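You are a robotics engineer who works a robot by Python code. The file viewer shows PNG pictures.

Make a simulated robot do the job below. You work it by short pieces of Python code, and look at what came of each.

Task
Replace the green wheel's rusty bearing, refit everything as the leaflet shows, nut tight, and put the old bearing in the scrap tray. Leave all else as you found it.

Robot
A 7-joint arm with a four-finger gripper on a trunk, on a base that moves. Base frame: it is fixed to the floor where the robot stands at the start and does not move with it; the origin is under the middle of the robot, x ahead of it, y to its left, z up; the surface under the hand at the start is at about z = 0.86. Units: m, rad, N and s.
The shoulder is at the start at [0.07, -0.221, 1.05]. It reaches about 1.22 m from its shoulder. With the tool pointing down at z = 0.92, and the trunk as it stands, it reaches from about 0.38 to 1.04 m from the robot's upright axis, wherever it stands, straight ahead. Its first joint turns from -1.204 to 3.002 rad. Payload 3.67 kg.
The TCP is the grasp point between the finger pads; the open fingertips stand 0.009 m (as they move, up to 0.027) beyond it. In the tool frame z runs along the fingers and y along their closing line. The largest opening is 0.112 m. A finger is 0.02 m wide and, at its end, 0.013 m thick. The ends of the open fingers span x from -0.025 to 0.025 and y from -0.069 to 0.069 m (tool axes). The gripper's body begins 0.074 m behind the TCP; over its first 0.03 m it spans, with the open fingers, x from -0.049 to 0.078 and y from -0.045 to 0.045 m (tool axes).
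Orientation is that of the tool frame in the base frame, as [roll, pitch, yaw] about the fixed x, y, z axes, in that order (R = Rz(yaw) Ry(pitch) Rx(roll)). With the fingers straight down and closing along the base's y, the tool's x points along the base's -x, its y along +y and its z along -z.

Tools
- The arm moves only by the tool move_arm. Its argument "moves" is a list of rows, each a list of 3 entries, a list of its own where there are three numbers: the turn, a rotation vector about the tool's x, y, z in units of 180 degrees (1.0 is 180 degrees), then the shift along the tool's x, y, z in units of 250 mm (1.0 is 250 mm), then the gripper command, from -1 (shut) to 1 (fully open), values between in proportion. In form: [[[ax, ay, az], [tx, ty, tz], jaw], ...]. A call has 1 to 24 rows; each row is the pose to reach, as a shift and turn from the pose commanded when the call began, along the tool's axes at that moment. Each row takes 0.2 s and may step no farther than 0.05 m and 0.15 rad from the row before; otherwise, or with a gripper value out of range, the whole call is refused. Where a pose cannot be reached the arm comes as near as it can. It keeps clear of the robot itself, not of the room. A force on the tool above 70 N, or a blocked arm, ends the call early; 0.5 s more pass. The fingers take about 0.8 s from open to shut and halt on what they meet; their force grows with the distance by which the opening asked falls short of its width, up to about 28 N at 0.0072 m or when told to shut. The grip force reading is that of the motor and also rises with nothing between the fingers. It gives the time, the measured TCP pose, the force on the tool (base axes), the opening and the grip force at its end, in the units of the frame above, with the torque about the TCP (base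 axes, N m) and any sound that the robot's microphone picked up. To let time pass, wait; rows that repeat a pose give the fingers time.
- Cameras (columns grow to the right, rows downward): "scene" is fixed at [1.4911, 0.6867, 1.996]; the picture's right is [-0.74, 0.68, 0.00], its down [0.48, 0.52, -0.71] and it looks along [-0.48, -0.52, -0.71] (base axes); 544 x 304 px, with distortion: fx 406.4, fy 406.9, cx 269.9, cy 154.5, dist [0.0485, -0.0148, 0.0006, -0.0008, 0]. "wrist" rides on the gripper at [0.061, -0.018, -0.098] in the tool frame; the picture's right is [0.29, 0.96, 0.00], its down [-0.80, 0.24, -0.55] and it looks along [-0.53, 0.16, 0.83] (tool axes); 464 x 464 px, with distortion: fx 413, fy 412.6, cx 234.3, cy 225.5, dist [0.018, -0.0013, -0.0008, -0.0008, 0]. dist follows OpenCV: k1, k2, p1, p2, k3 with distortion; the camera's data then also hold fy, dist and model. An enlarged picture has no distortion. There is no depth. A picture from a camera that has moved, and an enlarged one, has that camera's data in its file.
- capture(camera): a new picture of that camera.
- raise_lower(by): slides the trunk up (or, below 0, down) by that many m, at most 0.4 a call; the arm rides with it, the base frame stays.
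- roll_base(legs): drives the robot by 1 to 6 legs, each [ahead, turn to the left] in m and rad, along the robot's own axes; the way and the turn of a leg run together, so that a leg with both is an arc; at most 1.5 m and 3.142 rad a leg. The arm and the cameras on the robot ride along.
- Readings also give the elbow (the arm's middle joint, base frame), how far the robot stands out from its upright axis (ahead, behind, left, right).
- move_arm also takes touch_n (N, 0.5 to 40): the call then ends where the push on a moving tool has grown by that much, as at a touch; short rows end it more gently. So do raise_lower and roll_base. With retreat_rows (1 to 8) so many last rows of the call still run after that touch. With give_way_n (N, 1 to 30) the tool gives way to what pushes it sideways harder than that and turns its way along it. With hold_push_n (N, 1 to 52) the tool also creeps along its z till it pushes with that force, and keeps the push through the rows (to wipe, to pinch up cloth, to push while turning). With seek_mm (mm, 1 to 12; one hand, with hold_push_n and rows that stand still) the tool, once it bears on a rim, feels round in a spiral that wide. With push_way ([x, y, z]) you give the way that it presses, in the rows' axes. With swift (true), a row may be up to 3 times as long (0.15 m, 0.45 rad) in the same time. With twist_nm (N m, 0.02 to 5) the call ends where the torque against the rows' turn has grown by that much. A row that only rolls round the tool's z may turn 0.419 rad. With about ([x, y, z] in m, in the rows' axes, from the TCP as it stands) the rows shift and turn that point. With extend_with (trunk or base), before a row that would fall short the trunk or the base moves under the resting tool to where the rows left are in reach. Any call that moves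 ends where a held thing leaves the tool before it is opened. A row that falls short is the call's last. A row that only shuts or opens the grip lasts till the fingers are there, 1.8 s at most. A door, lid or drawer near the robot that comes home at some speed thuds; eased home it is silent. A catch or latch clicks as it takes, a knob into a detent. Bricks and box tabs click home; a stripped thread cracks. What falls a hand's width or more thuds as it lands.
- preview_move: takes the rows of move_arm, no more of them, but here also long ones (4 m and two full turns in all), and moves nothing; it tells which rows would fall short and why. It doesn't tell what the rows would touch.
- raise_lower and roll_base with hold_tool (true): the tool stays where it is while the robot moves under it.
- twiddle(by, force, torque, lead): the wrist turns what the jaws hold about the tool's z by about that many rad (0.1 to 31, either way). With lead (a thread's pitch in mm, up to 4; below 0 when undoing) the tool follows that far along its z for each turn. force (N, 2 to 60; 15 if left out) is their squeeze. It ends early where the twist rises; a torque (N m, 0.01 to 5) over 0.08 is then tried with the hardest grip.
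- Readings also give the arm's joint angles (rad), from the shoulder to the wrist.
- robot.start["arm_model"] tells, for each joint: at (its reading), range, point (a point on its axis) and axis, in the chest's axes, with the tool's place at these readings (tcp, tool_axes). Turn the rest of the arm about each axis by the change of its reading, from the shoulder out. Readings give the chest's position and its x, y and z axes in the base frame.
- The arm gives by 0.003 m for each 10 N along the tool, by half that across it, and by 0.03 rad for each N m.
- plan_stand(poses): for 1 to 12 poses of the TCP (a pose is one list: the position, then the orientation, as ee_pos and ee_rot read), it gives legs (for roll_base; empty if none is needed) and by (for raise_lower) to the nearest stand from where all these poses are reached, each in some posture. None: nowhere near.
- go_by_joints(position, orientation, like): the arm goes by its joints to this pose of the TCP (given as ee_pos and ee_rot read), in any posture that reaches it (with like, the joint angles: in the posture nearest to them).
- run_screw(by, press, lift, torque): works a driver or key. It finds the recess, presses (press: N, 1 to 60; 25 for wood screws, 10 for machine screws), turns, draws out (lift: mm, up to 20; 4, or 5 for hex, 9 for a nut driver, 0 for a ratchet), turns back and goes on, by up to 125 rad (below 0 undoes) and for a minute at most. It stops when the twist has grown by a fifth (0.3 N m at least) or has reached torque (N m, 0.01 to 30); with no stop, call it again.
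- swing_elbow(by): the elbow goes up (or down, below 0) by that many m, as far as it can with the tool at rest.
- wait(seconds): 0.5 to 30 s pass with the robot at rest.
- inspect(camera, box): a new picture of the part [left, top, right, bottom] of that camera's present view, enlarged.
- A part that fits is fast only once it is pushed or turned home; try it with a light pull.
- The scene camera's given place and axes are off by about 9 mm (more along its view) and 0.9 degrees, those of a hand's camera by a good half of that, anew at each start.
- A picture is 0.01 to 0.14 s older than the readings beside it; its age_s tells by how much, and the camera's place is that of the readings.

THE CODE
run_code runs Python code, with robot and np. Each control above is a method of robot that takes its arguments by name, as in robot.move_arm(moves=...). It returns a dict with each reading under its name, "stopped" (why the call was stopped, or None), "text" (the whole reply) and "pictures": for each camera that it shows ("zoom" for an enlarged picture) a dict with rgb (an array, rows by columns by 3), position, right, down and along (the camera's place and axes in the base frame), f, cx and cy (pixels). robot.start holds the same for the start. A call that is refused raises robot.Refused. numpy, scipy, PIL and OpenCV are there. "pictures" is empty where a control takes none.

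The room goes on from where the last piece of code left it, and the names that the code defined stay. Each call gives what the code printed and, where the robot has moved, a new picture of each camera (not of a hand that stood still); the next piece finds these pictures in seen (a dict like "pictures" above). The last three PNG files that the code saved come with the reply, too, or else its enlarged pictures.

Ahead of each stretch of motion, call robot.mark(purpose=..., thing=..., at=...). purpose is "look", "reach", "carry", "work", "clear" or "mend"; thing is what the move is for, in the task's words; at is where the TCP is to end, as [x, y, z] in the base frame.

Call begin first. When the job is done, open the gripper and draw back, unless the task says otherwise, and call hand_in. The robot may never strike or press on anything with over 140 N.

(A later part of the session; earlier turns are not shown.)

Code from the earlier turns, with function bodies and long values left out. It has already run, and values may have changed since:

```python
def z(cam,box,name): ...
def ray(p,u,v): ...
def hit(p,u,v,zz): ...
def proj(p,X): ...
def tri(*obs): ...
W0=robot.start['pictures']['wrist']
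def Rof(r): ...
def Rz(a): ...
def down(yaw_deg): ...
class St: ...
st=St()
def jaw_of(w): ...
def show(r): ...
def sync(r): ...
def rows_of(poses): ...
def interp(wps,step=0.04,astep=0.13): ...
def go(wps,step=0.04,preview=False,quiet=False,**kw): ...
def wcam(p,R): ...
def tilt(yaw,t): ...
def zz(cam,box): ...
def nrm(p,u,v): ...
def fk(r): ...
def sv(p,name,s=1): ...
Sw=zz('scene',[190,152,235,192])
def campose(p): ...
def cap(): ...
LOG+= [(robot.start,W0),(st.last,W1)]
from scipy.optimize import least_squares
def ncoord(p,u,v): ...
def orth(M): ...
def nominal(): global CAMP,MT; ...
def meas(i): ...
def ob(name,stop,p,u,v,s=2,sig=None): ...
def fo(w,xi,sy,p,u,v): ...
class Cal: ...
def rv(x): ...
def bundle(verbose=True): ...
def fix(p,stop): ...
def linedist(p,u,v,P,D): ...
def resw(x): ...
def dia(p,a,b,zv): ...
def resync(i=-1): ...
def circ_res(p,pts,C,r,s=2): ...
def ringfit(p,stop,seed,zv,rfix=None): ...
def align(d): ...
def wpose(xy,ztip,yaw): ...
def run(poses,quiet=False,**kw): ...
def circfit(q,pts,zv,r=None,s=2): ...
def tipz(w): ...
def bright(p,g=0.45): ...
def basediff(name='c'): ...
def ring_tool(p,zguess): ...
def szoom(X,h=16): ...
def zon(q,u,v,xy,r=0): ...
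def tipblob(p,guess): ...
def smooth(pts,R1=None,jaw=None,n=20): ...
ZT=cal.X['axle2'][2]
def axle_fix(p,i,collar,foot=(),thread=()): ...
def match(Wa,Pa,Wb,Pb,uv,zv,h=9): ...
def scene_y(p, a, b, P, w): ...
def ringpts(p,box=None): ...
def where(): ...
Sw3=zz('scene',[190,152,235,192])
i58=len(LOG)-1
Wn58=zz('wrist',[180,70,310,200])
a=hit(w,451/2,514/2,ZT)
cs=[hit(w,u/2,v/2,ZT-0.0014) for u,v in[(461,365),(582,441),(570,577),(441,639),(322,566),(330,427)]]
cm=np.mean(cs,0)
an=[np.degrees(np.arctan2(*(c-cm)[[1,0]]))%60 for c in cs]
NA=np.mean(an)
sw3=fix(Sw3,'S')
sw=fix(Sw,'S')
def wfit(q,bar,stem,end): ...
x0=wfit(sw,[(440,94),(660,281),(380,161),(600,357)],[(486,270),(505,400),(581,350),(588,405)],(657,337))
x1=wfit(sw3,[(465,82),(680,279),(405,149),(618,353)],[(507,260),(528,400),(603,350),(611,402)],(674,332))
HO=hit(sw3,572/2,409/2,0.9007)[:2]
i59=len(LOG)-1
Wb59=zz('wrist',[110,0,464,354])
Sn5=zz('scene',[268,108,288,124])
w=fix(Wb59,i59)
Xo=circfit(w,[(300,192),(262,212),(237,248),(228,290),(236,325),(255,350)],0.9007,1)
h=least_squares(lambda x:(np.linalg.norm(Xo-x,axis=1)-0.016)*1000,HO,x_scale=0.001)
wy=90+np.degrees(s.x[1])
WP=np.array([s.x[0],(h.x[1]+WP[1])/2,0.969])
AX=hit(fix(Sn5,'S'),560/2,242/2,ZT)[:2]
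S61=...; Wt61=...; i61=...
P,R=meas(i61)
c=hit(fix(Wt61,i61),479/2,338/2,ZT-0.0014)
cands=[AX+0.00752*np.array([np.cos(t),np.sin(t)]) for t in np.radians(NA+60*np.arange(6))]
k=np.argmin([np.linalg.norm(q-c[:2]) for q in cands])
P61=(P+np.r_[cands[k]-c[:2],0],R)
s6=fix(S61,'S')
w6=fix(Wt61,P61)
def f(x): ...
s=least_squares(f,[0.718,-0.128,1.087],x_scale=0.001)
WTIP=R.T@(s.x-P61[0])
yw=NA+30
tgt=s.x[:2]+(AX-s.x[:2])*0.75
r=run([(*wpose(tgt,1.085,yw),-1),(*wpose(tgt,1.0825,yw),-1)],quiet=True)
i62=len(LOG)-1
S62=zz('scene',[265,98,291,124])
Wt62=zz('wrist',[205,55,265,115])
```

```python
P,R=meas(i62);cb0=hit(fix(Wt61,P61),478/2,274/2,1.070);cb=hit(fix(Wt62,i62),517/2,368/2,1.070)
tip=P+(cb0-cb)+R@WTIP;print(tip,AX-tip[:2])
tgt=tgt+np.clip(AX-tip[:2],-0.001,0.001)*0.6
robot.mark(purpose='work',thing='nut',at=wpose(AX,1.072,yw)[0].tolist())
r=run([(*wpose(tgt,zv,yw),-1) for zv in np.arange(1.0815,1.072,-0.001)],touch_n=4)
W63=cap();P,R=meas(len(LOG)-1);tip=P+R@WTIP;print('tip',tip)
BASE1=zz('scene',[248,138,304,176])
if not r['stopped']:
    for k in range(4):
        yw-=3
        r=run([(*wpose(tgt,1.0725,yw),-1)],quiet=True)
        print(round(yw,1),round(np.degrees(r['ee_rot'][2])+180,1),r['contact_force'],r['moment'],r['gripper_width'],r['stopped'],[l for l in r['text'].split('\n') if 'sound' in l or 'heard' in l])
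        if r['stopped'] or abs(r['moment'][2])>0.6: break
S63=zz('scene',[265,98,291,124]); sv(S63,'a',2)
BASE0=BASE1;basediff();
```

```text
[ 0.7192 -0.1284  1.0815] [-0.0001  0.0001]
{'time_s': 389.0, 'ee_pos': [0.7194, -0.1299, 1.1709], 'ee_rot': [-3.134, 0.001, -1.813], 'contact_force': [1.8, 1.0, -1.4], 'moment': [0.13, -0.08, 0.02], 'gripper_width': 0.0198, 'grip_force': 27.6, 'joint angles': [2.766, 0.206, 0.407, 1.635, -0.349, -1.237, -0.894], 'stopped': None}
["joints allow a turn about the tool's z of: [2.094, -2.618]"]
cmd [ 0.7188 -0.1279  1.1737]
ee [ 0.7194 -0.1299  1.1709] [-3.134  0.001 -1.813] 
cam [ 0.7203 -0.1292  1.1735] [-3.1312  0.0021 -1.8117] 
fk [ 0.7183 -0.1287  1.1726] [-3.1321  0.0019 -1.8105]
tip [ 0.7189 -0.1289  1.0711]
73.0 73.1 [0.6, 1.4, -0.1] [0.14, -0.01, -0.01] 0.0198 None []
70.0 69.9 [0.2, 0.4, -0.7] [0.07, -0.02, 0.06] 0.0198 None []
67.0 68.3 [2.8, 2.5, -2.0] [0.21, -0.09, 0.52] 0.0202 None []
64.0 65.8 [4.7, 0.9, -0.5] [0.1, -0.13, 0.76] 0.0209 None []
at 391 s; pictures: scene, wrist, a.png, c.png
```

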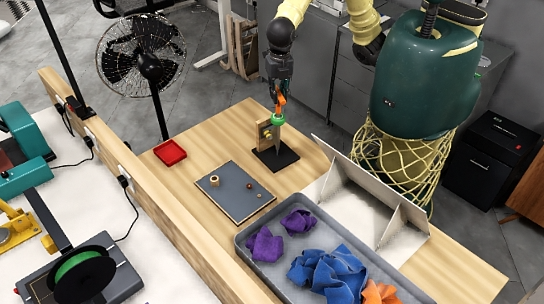

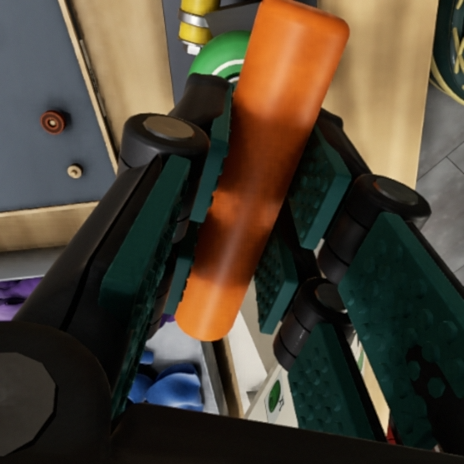

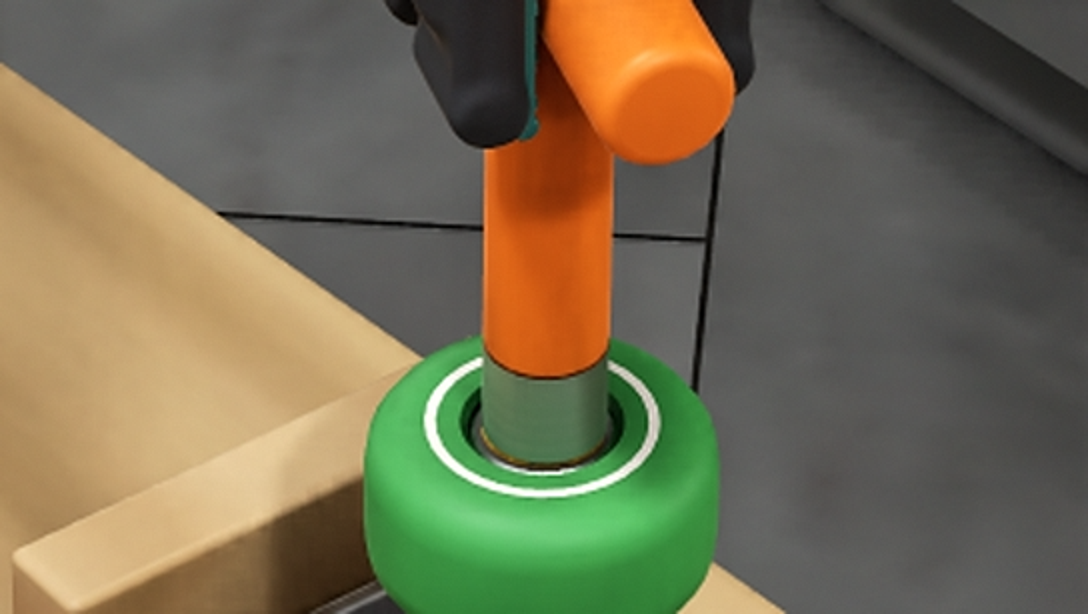

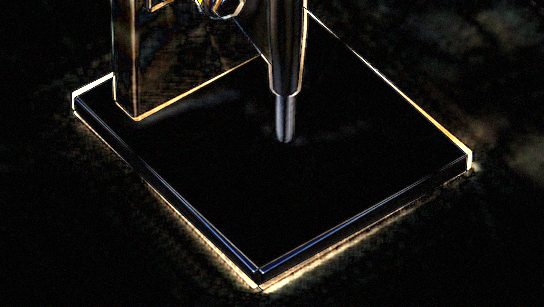

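```python
t2=tgt+[0.0007,-0.0004]
r=run([(*wpose(t2,1.0725,69),-1),(*wpose(t2,1.0728,73),-1)],quiet=True);print(r['contact_force'],r['moment'])
r=run([(*wpose(t2,zv,73.5),-1) for zv in(1.075,1.078,1.082,1.087)],touch_n=6,quiet=True);print(r['stopped'],r['contact_force'],r['gripper_width'])
W64=cap();resync()
Sh2=zz('scene',[202,171,224,191])
if not r['stopped']:
    HO=np.array([0.9884,-0.1775])
    pe,Re=wpose(HO,0.908,91)
    robot.mark(purpose='carry',thing='T-wrench',at=wpose(HO,0.8695,91)[0].tolist())
    r=run(smooth([[0.76,-0.135,1.205],[0.88,-0.158,1.175],[0.965,-0.173,1.095],[0.986,-0.177,1.04],pe],Re,n=14))
    W65=cap();i65=len(LOG)-1
    S65=zz('scene',[202,168,224,188]); sv(S65,'a',2)
    Wt65=zz('wrist',[200,45,270,115]); sv(Wt65,'b',2)
    Sn6=zz('scene',[268,108,288,124]); sv(Sn6,'c',2)
```

```text
[1.4, -0.4, -1.5] [-0.03, -0.1, 0.01]
None [0.0, -0.4, -1.2] 0.0203
ee [ 0.7207 -0.1285  1.1882] [-3.129 -0.001 -1.862] 
cam [ 0.7204 -0.1297  1.1882] [-3.1294 -0.0016 -1.8614] 
fk [ 0.7191 -0.1285  1.1869] [-3.1294 -0.0014 -1.8609]
pose [ 0.7201 -0.1289  1.1878] [-3.1293 -0.0013 -1.8614]
{'time_s': 396.6, 'ee_pos': [0.9875, -0.1784, 1.0082], 'ee_rot': [-3.128, -0.005, -1.556], 'contact_force': [0.8, 0.3, -0.2], 'moment': [-0.02, -0.01, 0.02], 'gripper_width': 0.0203, 'grip_force': 28.1, 'joint angles': [2.152, 0.14, 0.436, 0.897, -0.457, -1.332, -1.335], 'stopped': None}
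["joints allow a turn about the tool's z of: [4.887, -1.745]"]
cmd [ 0.9884 -0.1775  1.0092]
ee [ 0.9875 -0.1784  1.0082] [-3.128 -0.005 -1.556] 
cam [ 0.9887 -0.1782  1.0103] [-3.1289 -0.0061 -1.555 ] 
fk [ 0.9867 -0.179   1.008 ] [-3.1309 -0.0056 -1.5559]
at 397 s; pictures: scene, wrist, a.png, b.png, c.png
```

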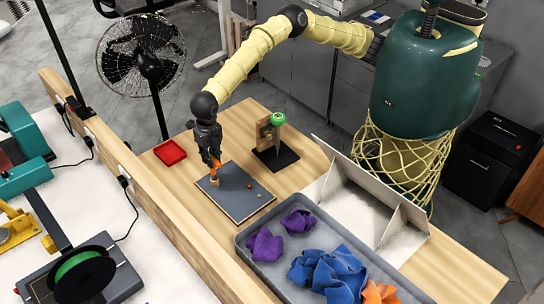

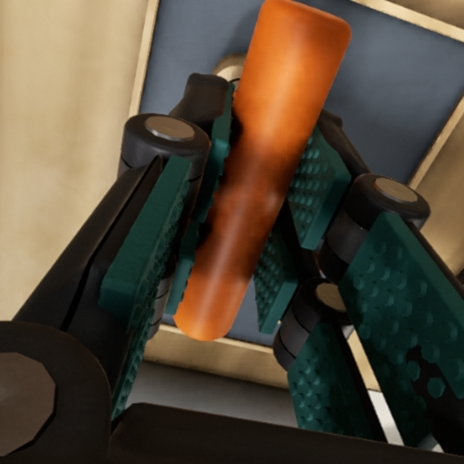

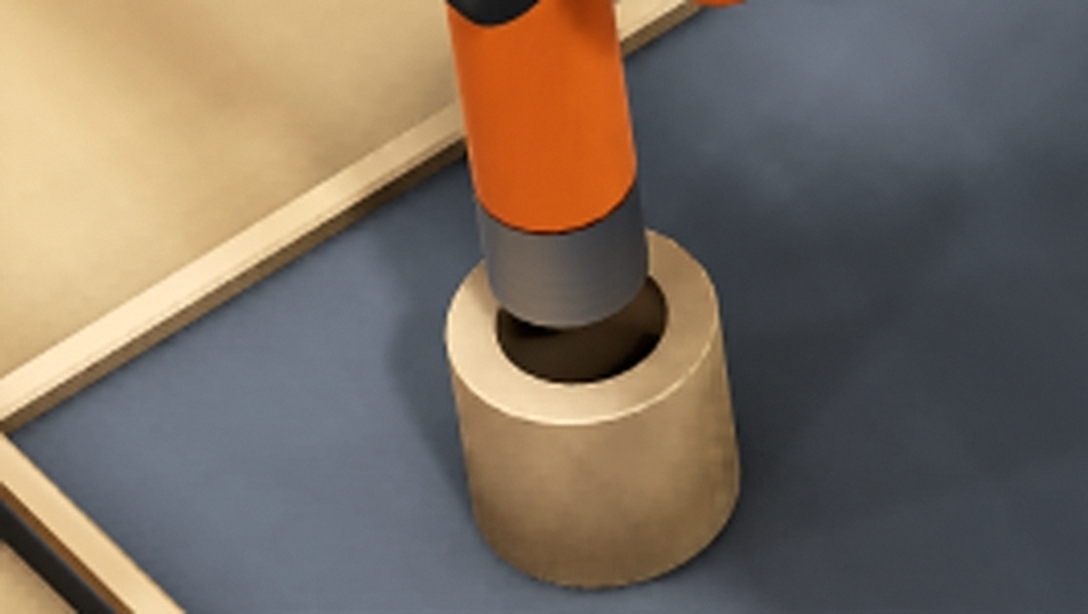

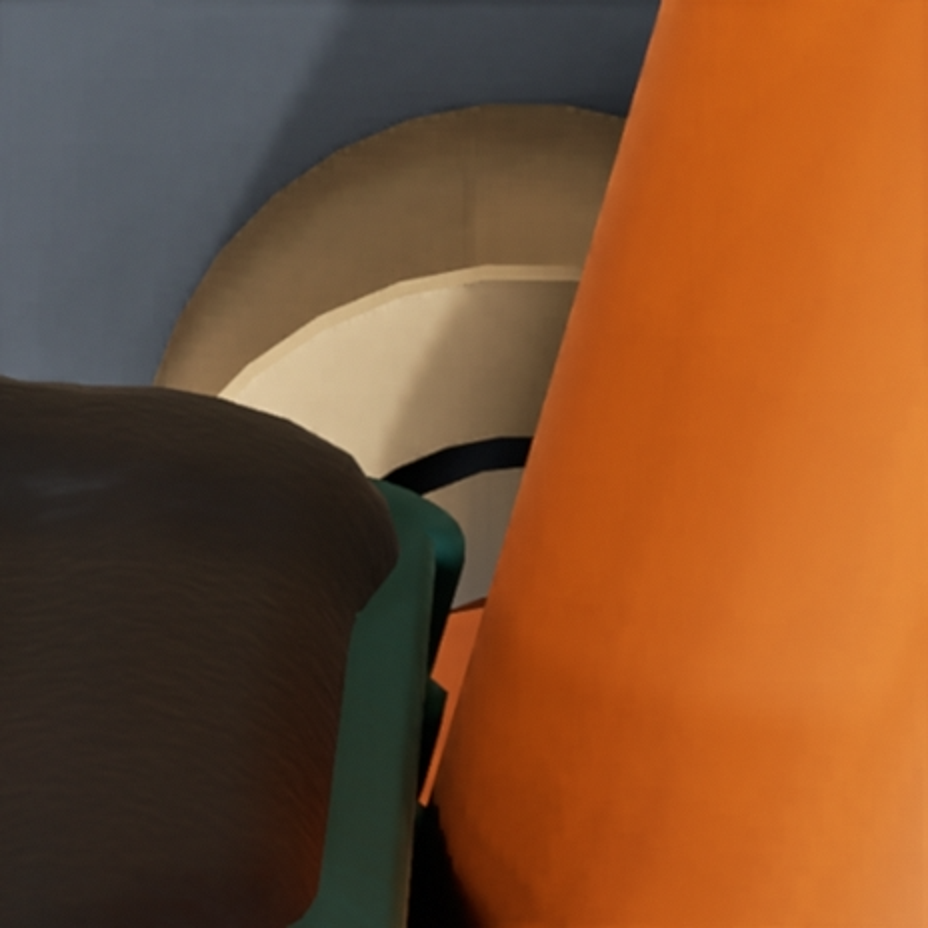

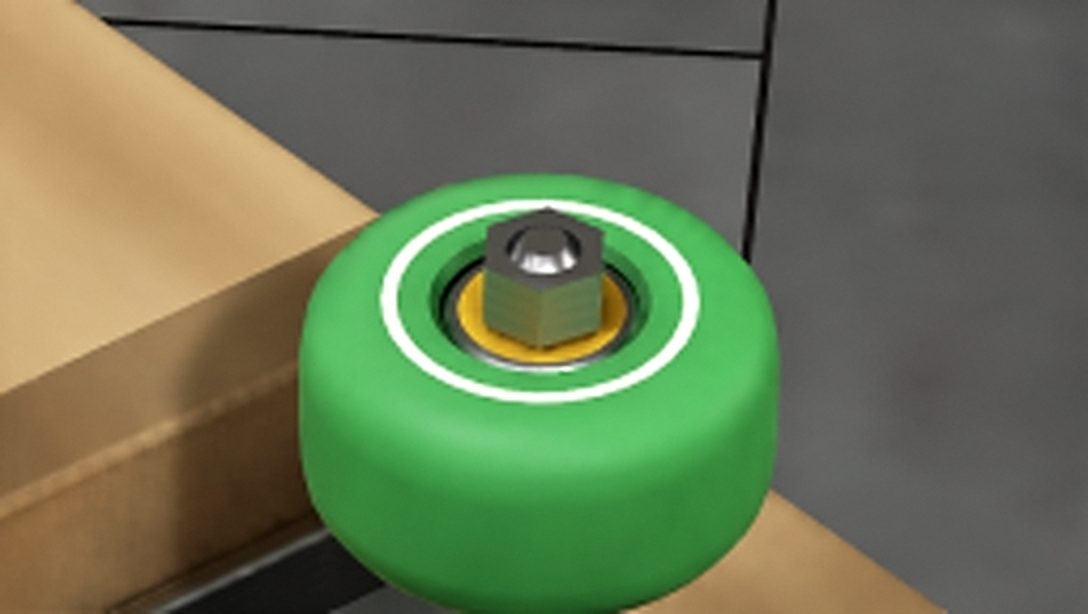

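```python
P,R=meas(i65);s6=fix(S65,'S');Hs=hit(s6,581/2,321/2,0.9007)[:2]
w=fix(Wt65,i65)
Xo=circfit(w,[(219,393),(255,355),(310,318),(390,284),(480,264),(570,266)],0.9007,1);Xi=circfit(w,[(388,475),(435,451),(480,438),(528,436)],0.9007,1)
h=least_squares(lambda x:np.r_[np.linalg.norm(Xo-x,axis=1)-0.016,np.linalg.norm(Xi-x,axis=1)-0.0101]*1000,HO,x_scale=0.001);print(h.x,Hs,h.fun.round(2))
P65=(P+np.r_[Hs-h.x,0],R);w6=fix(Wt65,P65)
def f(x):
    C=x[:3];r=0.0095;D=np.array([0,0,0.0165])
    return np.array(circ_res(s6,[(488,278),(510,312),(565,328),(622,308),(649,262)],C,r)+circ_res(s6,[(477,198),(500,224),(552,235),(608,216),(637,174)],C+D,r)+circ_res(w6,[(423,494),(470,475),(520,467)],C,r)+circ_res(w6,[(452,611),(483,602)],C+D,r))*1000
s=least_squares(f,np.r_[Hs,0.908],x_scale=0.001);off=Hs-s.x[:2];print(s.x,s.fun.round(2),off,R.T@(s.x-P65[0]))
if np.linalg.norm(off)<0.003:
    t=HO+off*0.8
    r=run([(*wpose(t,zv,91),-1) for zv in [0.906,0.904,0.902,0.900,0.898,0.895,0.891,0.886,0.881,0.877,0.874,0.872,0.8705,0.8692]],touch_n=4)
    W66=cap();P,R=meas(len(LOG)-1);print('tip',P+R@WTIP)
```

```text
[ 0.9881 -0.1773] [ 0.989  -0.1769] [-0.07  0.08  0.07  0.02  0.04 -0.03 -0.09 -0.02  0.03 -0.03]
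[ 0.9884 -0.1788  0.9082] [-0.   -0.17 -0.05 -0.18 -0.18 -0.09  0.11  0.13  0.11  0.15  0.11  0.02
 -0.13  0.06  0.  ] [0.0006 0.0018] [0.     0.0014 0.1006]
{'time_s': 399.7, 'ee_pos': [0.9886, -0.1772, 0.9706], 'ee_rot': [-3.129, -0.004, -1.556], 'contact_force': [0.7, -1.0, 0.4], 'moment': [0.01, -0.03, 0.02], 'gripper_width': 0.0203, 'grip_force': 27.5, 'joint angles': [2.126, 0.14, 0.426, 0.925, -0.461, -1.276, -1.326], 'stopped': None}
["joints allow a turn about the tool's z of: [4.887, -1.745]"]
cmd [ 0.9889 -0.176   0.9704]
ee [ 0.9886 -0.1772  0.9706] [-3.129 -0.004 -1.556] 
cam [ 0.9892 -0.1774  0.971 ] [-3.1287 -0.0046 -1.5559] 
fk [ 0.9883 -0.1776  0.9709] [-3.1281 -0.0069 -1.557 ]
tip [ 0.9886 -0.1779  0.8696]
at 400 s; pictures: scene, wrist
```

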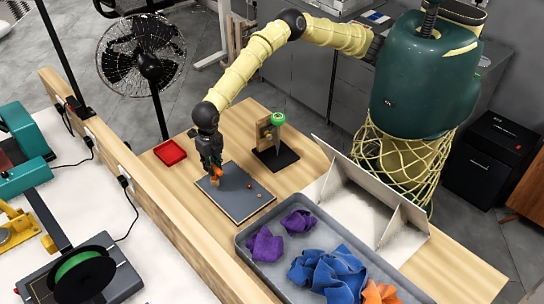

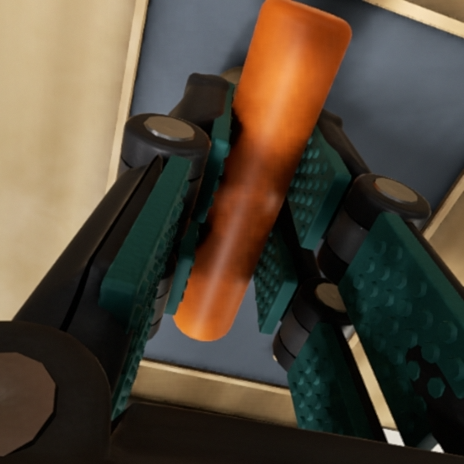

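```python
resync();p0=st.p.copy()
robot.mark(purpose='clear',thing='T-wrench',at=(p0+[0,0,0.05]).tolist())
r=go([(p0,None,jaw_of(0.036)),(p0+[0,0,0.05],None,None,0.025)],quiet=True)
OB=np.array([0.9082,-0.0772])
robot.mark(purpose='reach',thing='old bearing',at=[OB[0],OB[1],0.904])
r=run(smooth([[0.95,-0.13,1.025],[0.914,-0.085,0.985],[0.909,-0.078,0.945],[*OB,0.917]],down(70),jaw_of(0.034),n=10))
W67=cap();i67=len(LOG)-1
Wn67=zz('wrist',[180,90,310,220]); sv(bright(Wn67,0.7),'a',2)
Str=zz('scene',[148,135,194,172]); sv(Str,'b',2)
```

```text
pose [ 0.9887 -0.1774  0.9708] [-3.1286 -0.0052 -1.5563]
{'time_s': 403.4, 'ee_pos': [0.9075, -0.0775, 0.9158], 'ee_rot': [3.138, 0.003, -1.915], 'contact_force': [0.4, -0.1, -0.2], 'moment': [0.01, 0.01, 0.02], 'gripper_width': 0.0332, 'grip_force': 0.1, 'joint angles': [2.236, 0.045, 0.375, 1.253, -0.365, -1.054, -0.834], 'stopped': None}
["joints allow a turn about the tool's z of: [2.618, -2.443]"]
cmd [ 0.9082 -0.0772  0.917 ]
ee [ 0.9075 -0.0775  0.9158] [ 3.138  0.003 -1.915] 
cam [ 0.9085 -0.0781  0.9158] [ 3.1398  0.0038 -1.9159] 
fk [ 0.906  -0.0768  0.9162] [ 3.1398  0.0035 -1.9162]
at 403 s; pictures: scene, wrist, a.png, b.png
```

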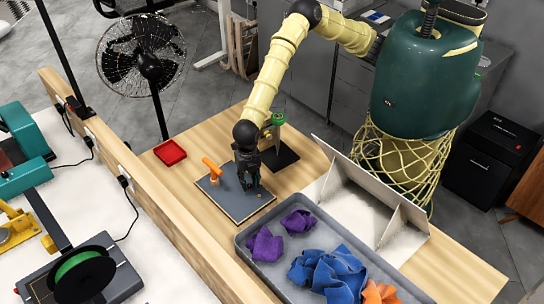

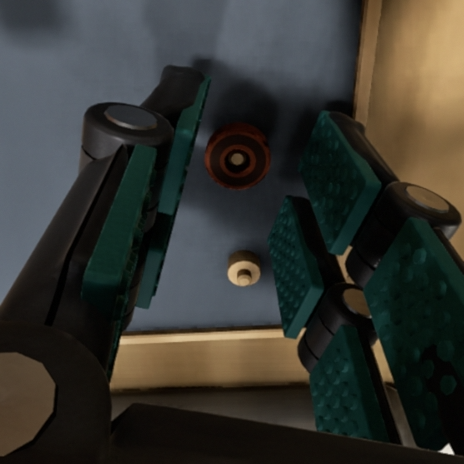

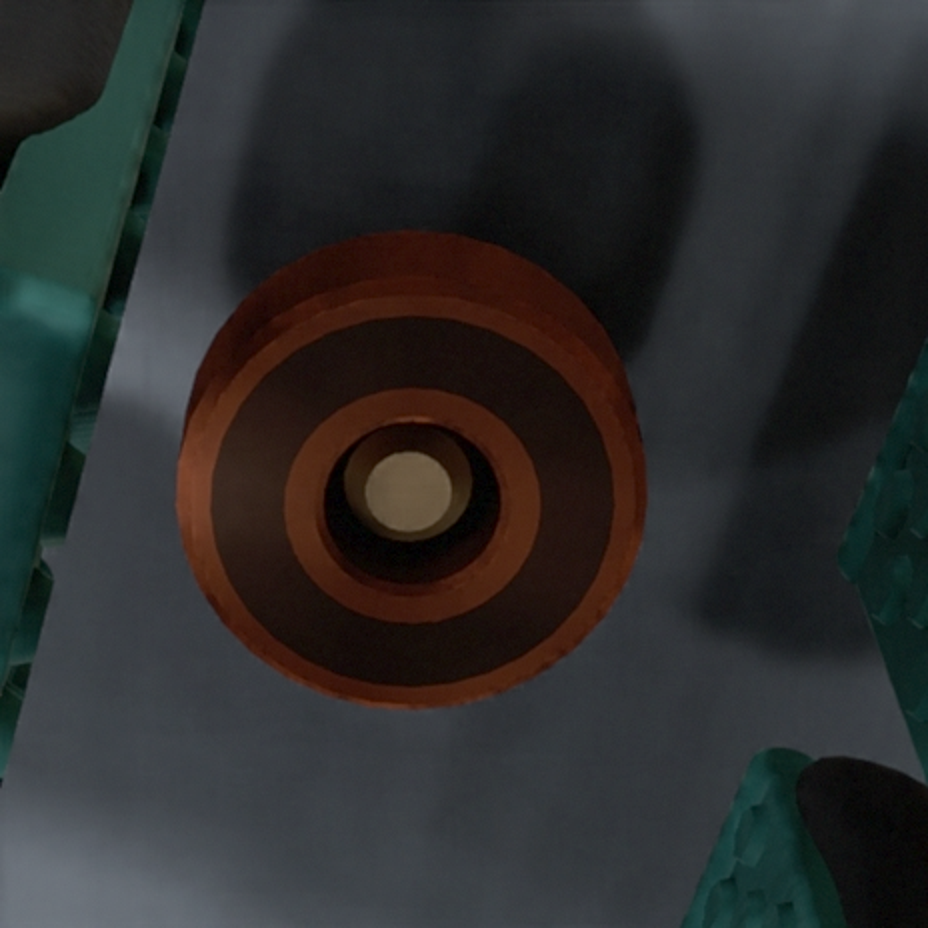

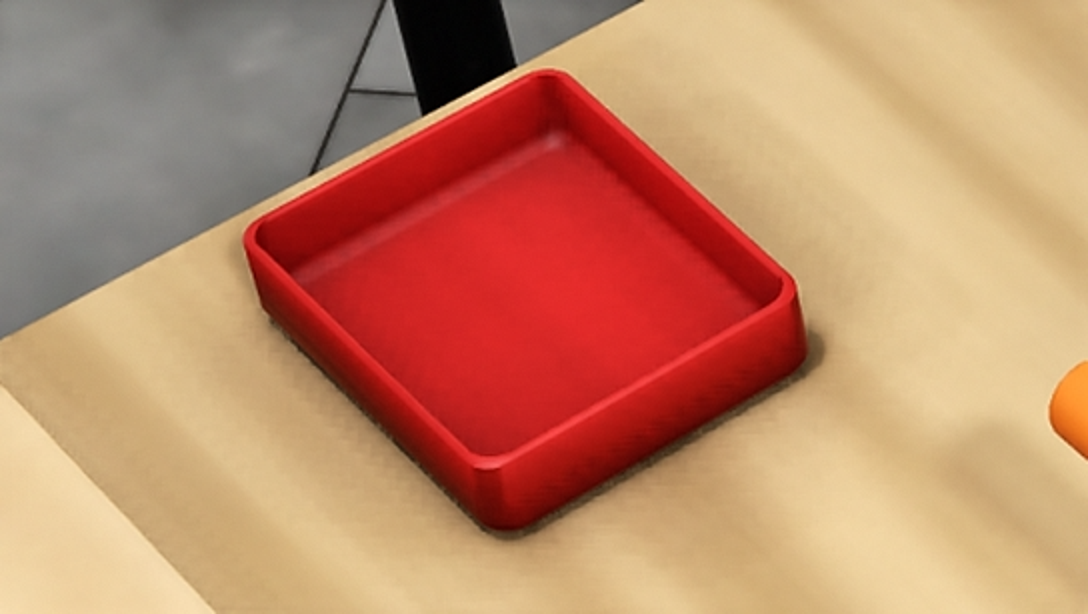

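```python
resync();c=hit(fix(Wn67,i67),412.5/2,507/2,0.8855);print(c)
q=fix(Str,'S');w0=fix(W0,0)
cs=[tri((q,a/2,b/2),(w0,u,v)) for (a,b),(u,v) in zip([(550,70),(795,282),(487,468),(245,238)],[(25,240),(113,253),(104,304),(24,290)])];print(cs)
print(hit(q,505/2,532/2,0.86),hit(q,805/2,358/2,0.86),[hit(q,a/2,b/2,0.886) for a,b in[(550,70),(795,282),(487,468),(245,238)]])
r=go([([c[0],c[1],0.906],down(70),jaw_of(0.027),0.004)],quiet=True);p1=st.p.copy()
r=go([(p1,None,jaw_of(0.023)),(p1,None,jaw_of(0.019)),(p1,None,jaw_of(0.015)),(p1,None,None)])
W68=cap();resync()
TR=np.mean([hit(q,a/2,b/2,0.886) for a,b in[(550,70),(795,282),(487,468),(245,238)]],0);print(TR)
ps=smooth([[0.908,-0.079,0.94],[0.905,-0.11,1.0],[0.91,-0.20,1.04],[0.96,-0.34,1.02],[TR[0]-0.008,TR[1]+0.01,0.965],[TR[0]-0.003,TR[1],0.925]],down(0),n=18)
print(robot.preview_move(moves=rows_of(ps+[(ps[-1][0]-[0,0,0.034],ps[-1][1],ps[-1][2])]))['text'])
```

```text
pose [ 0.9073 -0.0775  0.9159] [ 3.1392  0.0034 -1.9157]
[ 0.9086 -0.0785  0.8855]
[(array([ 0.9827, -0.4767,  0.8833]), [np.float64(0.0005002550474070679), np.float64(0.0005002550474068387)]), (array([ 0.9779, -0.3724,  0.8813]), [np.float64(0.0035015491990539956), np.float64(0.0035015491990539457)]), (array([ 1.0663, -0.3699,  0.8849]), [np.float64(0.0003591645538588096), np.float64(0.00035916455385879886)]), (array([ 1.0684, -0.4755,  0.8847]), [np.float64(0.0012200576348822523), np.float64(0.0012200576348822976)])]
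[ 1.065  -0.3733  0.86  ] [ 0.9818 -0.3736  0.86  ] [array([ 0.9839, -0.4733,  0.886 ]), array([ 0.9809, -0.3721,  0.886 ]), array([ 1.0668, -0.3693,  0.886 ]), array([ 1.0688, -0.4725,  0.886 ])]
{'time_s': 405.7, 'ee_pos': [0.9093, -0.0789, 0.9054], 'ee_rot': [-3.14, 0.0, -1.916], 'contact_force': [-1.0, 0.8, 1.6], 'moment': [0.0, 0.0, -0.01], 'gripper_width': 0.0188, 'grip_force': 13.8, 'joint angles': [2.224, 0.044, 0.37, 1.25, -0.368, -1.044, -0.834], 'stopped': None}
['mean force: [-0.48, 0.74, 0.34]', "joints allow a turn about the tool's z of: [2.618, -2.443]"]
cmd [ 0.9086 -0.0785  0.906 ]
ee [ 0.9093 -0.0789  0.9054] [-3.14   0.    -1.916] 
cam [ 0.9099 -0.0786  0.907 ] [-3.1414  0.0016 -1.9169] 
fk [ 0.9081 -0.079   0.9068] [ 3.1416  0.0013 -1.918 ]
pose [ 0.9091 -0.0788  0.9064] [-3.141   0.001  -1.9169]
[ 1.0251 -0.4218  0.886 ]
every row is in reach
at 406 s; pictures: scene, wrist
```

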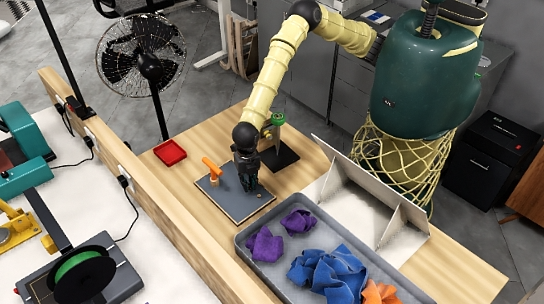

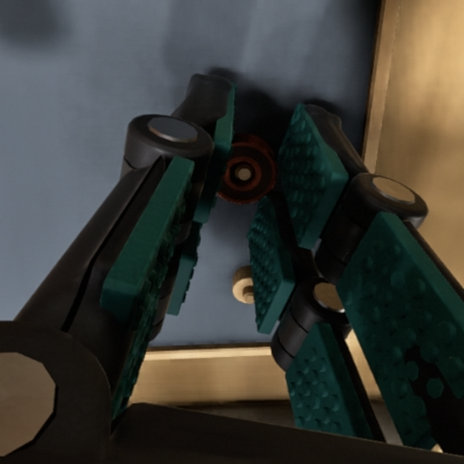

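```python
print('back board',hit(w0,10,313,0.86),hit(w0,200,348,0.86))
assert hit(w0,10,313,0.86)[0]>1.11
robot.mark(purpose='carry',thing='old bearing',at=[TR[0]-0.003,TR[1],0.891])
r=run(ps,quiet=True);W69=cap();resync()
r=go([([TR[0]-0.003,TR[1],0.899],down(1),None,0.005),([TR[0]-0.003,TR[1],0.887],None,None,0.0015)],touch_n=3.5)
W70=cap()
sv(zz('scene',[148,130,194,172]),'a',2)
```

```text
back board [ 1.15   -0.5054  0.86  ] [ 1.1487 -0.2124  0.86  ]
ee [ 1.0218 -0.422   0.9255] [-3.139 -0.002  3.138] 
cam [ 1.023  -0.4208  0.9269] [-3.1378 -0.0028  3.1399] 
fk [ 1.0206 -0.4221  0.925 ] [-3.1363 -0.0024  3.1389]
pose [ 1.0218 -0.4216  0.9258] [-3.1377 -0.0024  3.1389]
{'time_s': 412.7, 'ee_pos': [1.0215, -0.4216, 0.8932], 'ee_rot': [3.139, 0.002, -3.125], 'contact_force': [0.1, -0.1, 0.4], 'moment': [-0.01, -0.01, -0.02], 'gripper_width': 0.0188, 'grip_force': 13.1, 'joint angles': [1.946, 0.232, 0.051, 0.627, -0.133, -1.312, -0.182], 'stopped': "stopped in row 12: the force on the tool changed by as much as was asked; the commanded pose now lies on the row's line, as far along as the tool got"}
["joints allow a turn about the tool's z of: [3.316, -2.967]", "stopped in row 12: the force on the tool changed by as much as was asked; the commanded pose now lies on the row's line, as far along as the tool got"]
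cmd [ 1.0215 -0.4216  0.8932]
ee [ 1.0215 -0.4216  0.8932] [ 3.139  0.002 -3.125] 
cam [ 1.0226 -0.4205  0.8938] [ 3.1373  0.0026 -3.1253] 
fk [ 1.0211 -0.421   0.894 ] [ 3.1385  0.0027 -3.1236]
at 413 s; pictures: scene, wrist, a.png
```

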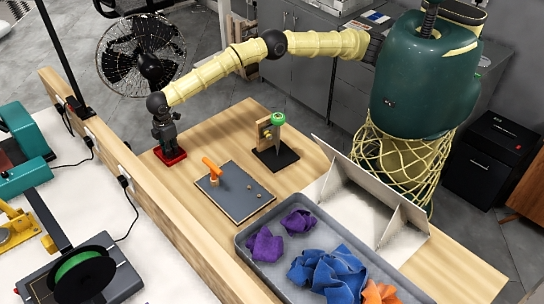

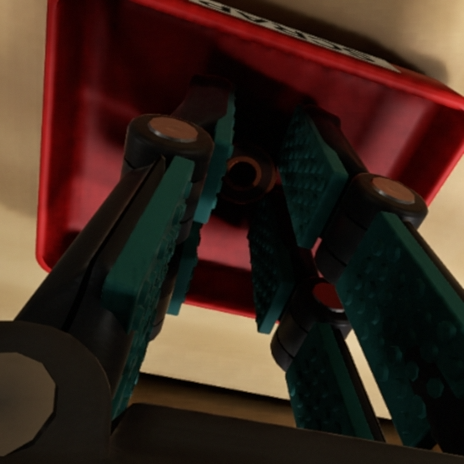

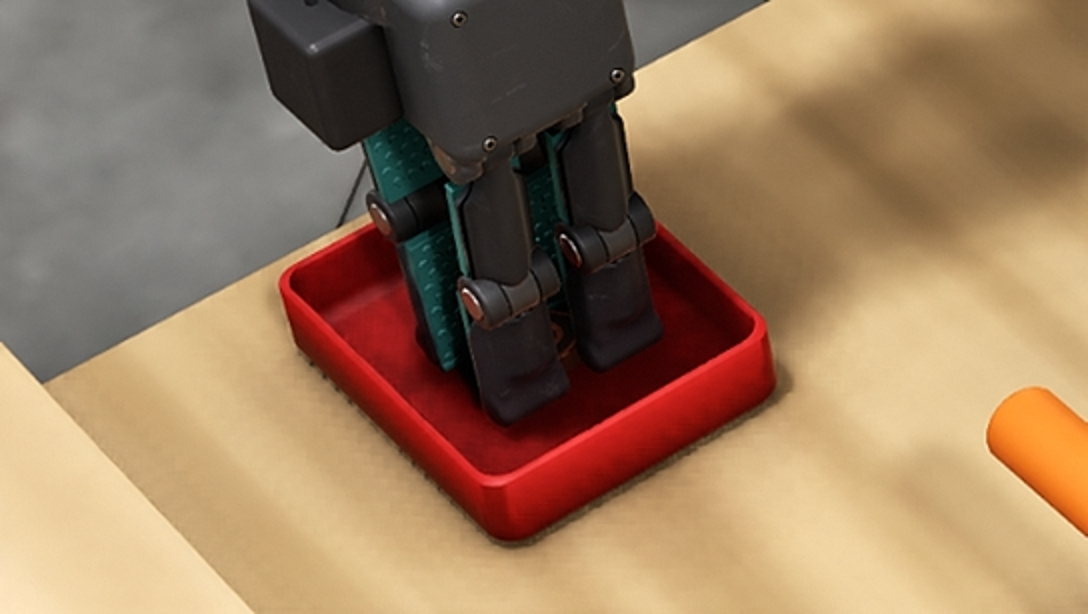

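```python
resync();p0=st.p.copy();pe=[0.93,-0.41,1.09]
robot.mark(purpose='clear',thing='old bearing',at=pe)
r=go([(p0+[0,0,0.001],None,jaw_of(0.034)),(p0+[0,0,0.04],None,None,0.02),([1.0,-0.419,1.01],None,jaw_of(0.08)),(pe,None,1.0)])
sv(zz('scene',[145,95,315,232]),'a',2.5)
sv(zz('scene',[148,135,194,172]),'b',2)
sv(zz('scene',[262,105,294,131]),'c',2)
```

```text
pose [ 1.0217 -0.421   0.8937] [ 3.1383  0.0024 -3.1246]
{'time_s': 414.8, 'ee_pos': [0.927, -0.4107, 1.0911], 'ee_rot': [3.137, 0.004, -3.123], 'contact_force': [-1.1, 0.3, 0.7], 'moment': [0.0, 0.01, 0.02], 'gripper_width': 0.1117, 'grip_force': 0.0, 'joint angles': [2.353, 0.234, -0.003, 0.99, -0.161, -1.349, -0.152], 'stopped': None}
["joints allow a turn about the tool's z of: [3.665, -3.142]"]
cmd [ 0.93 -0.41  1.09]
at 415 s; pictures: scene, wrist, a.png, b.png, c.png
```

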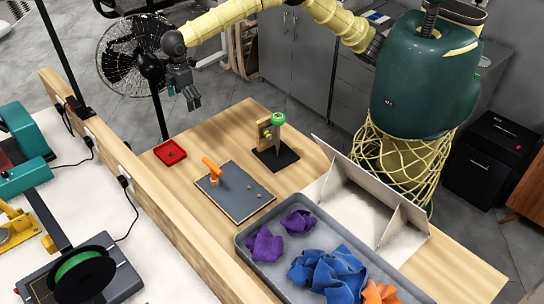

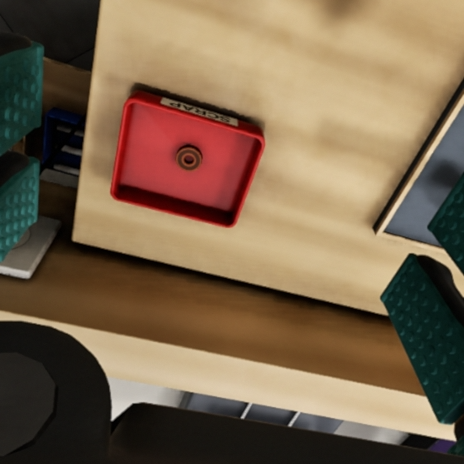

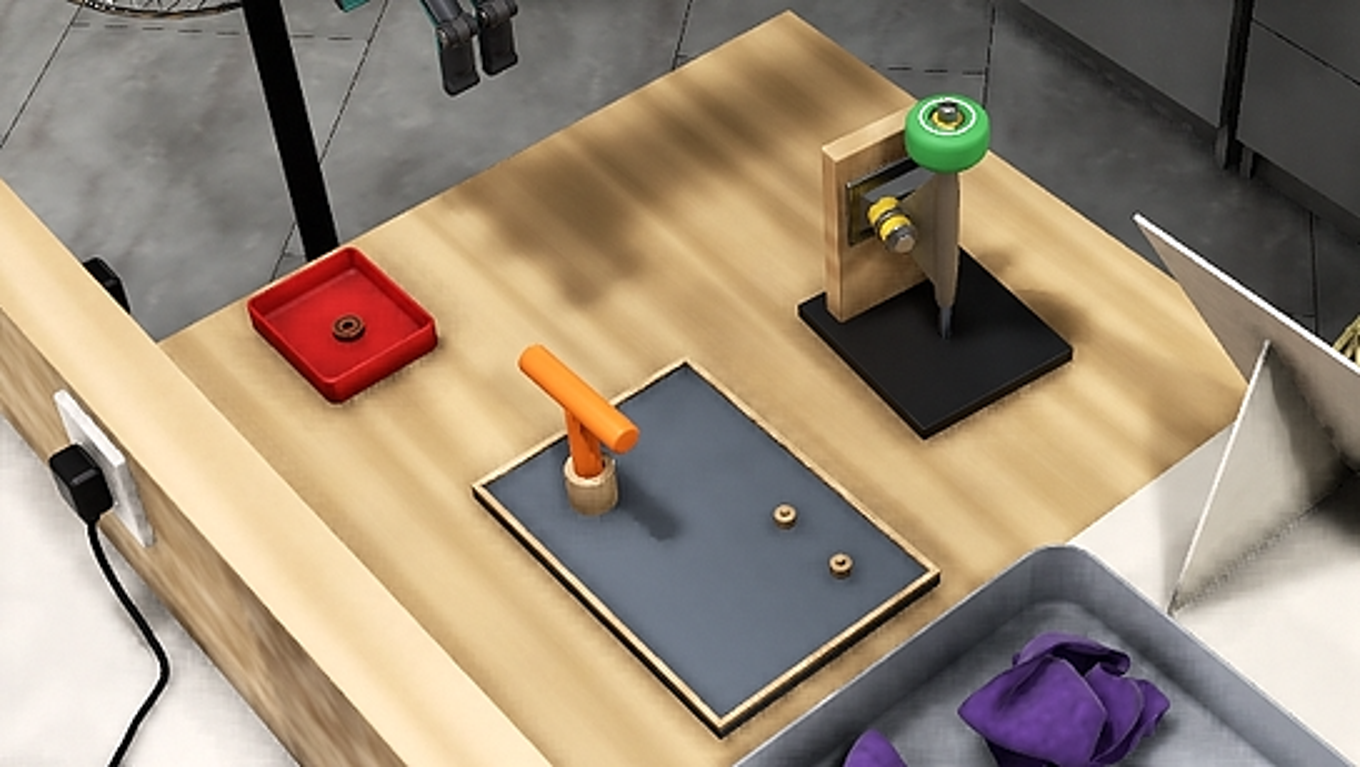

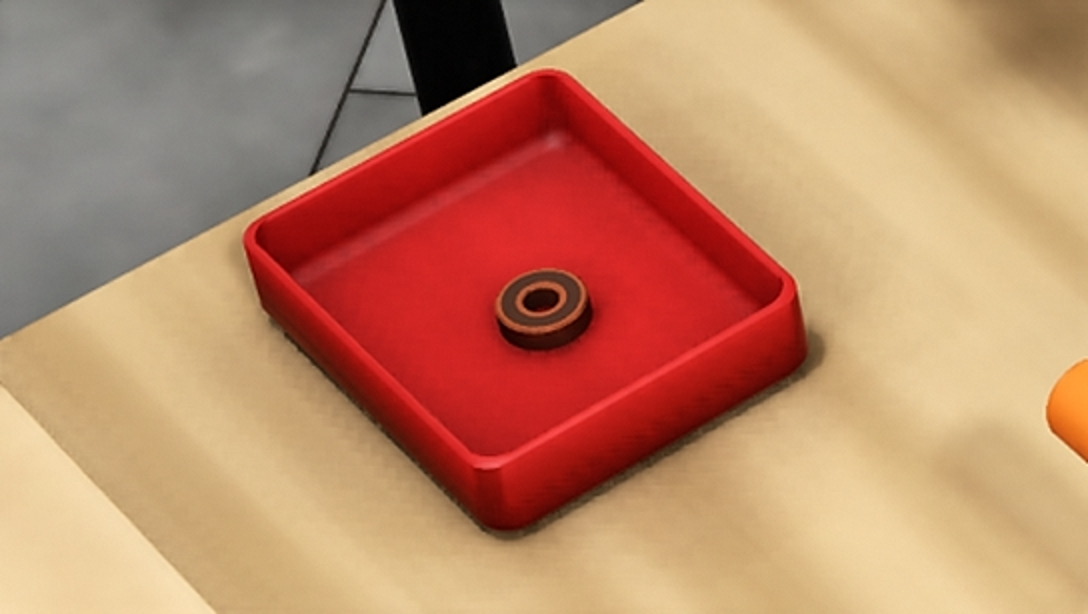

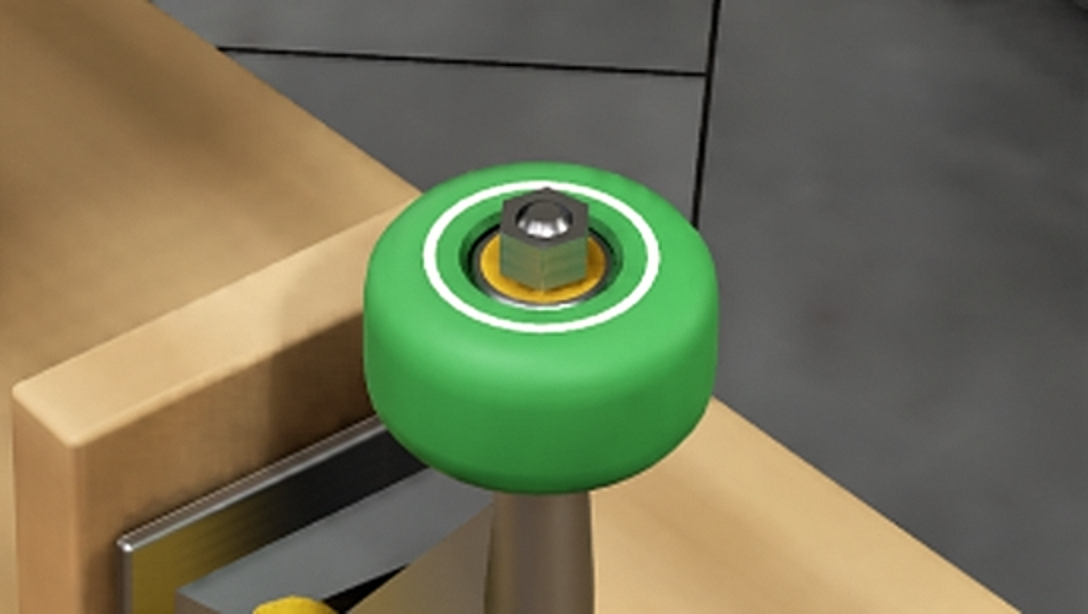

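Request:
hand_in()

```text
Handed in.
```

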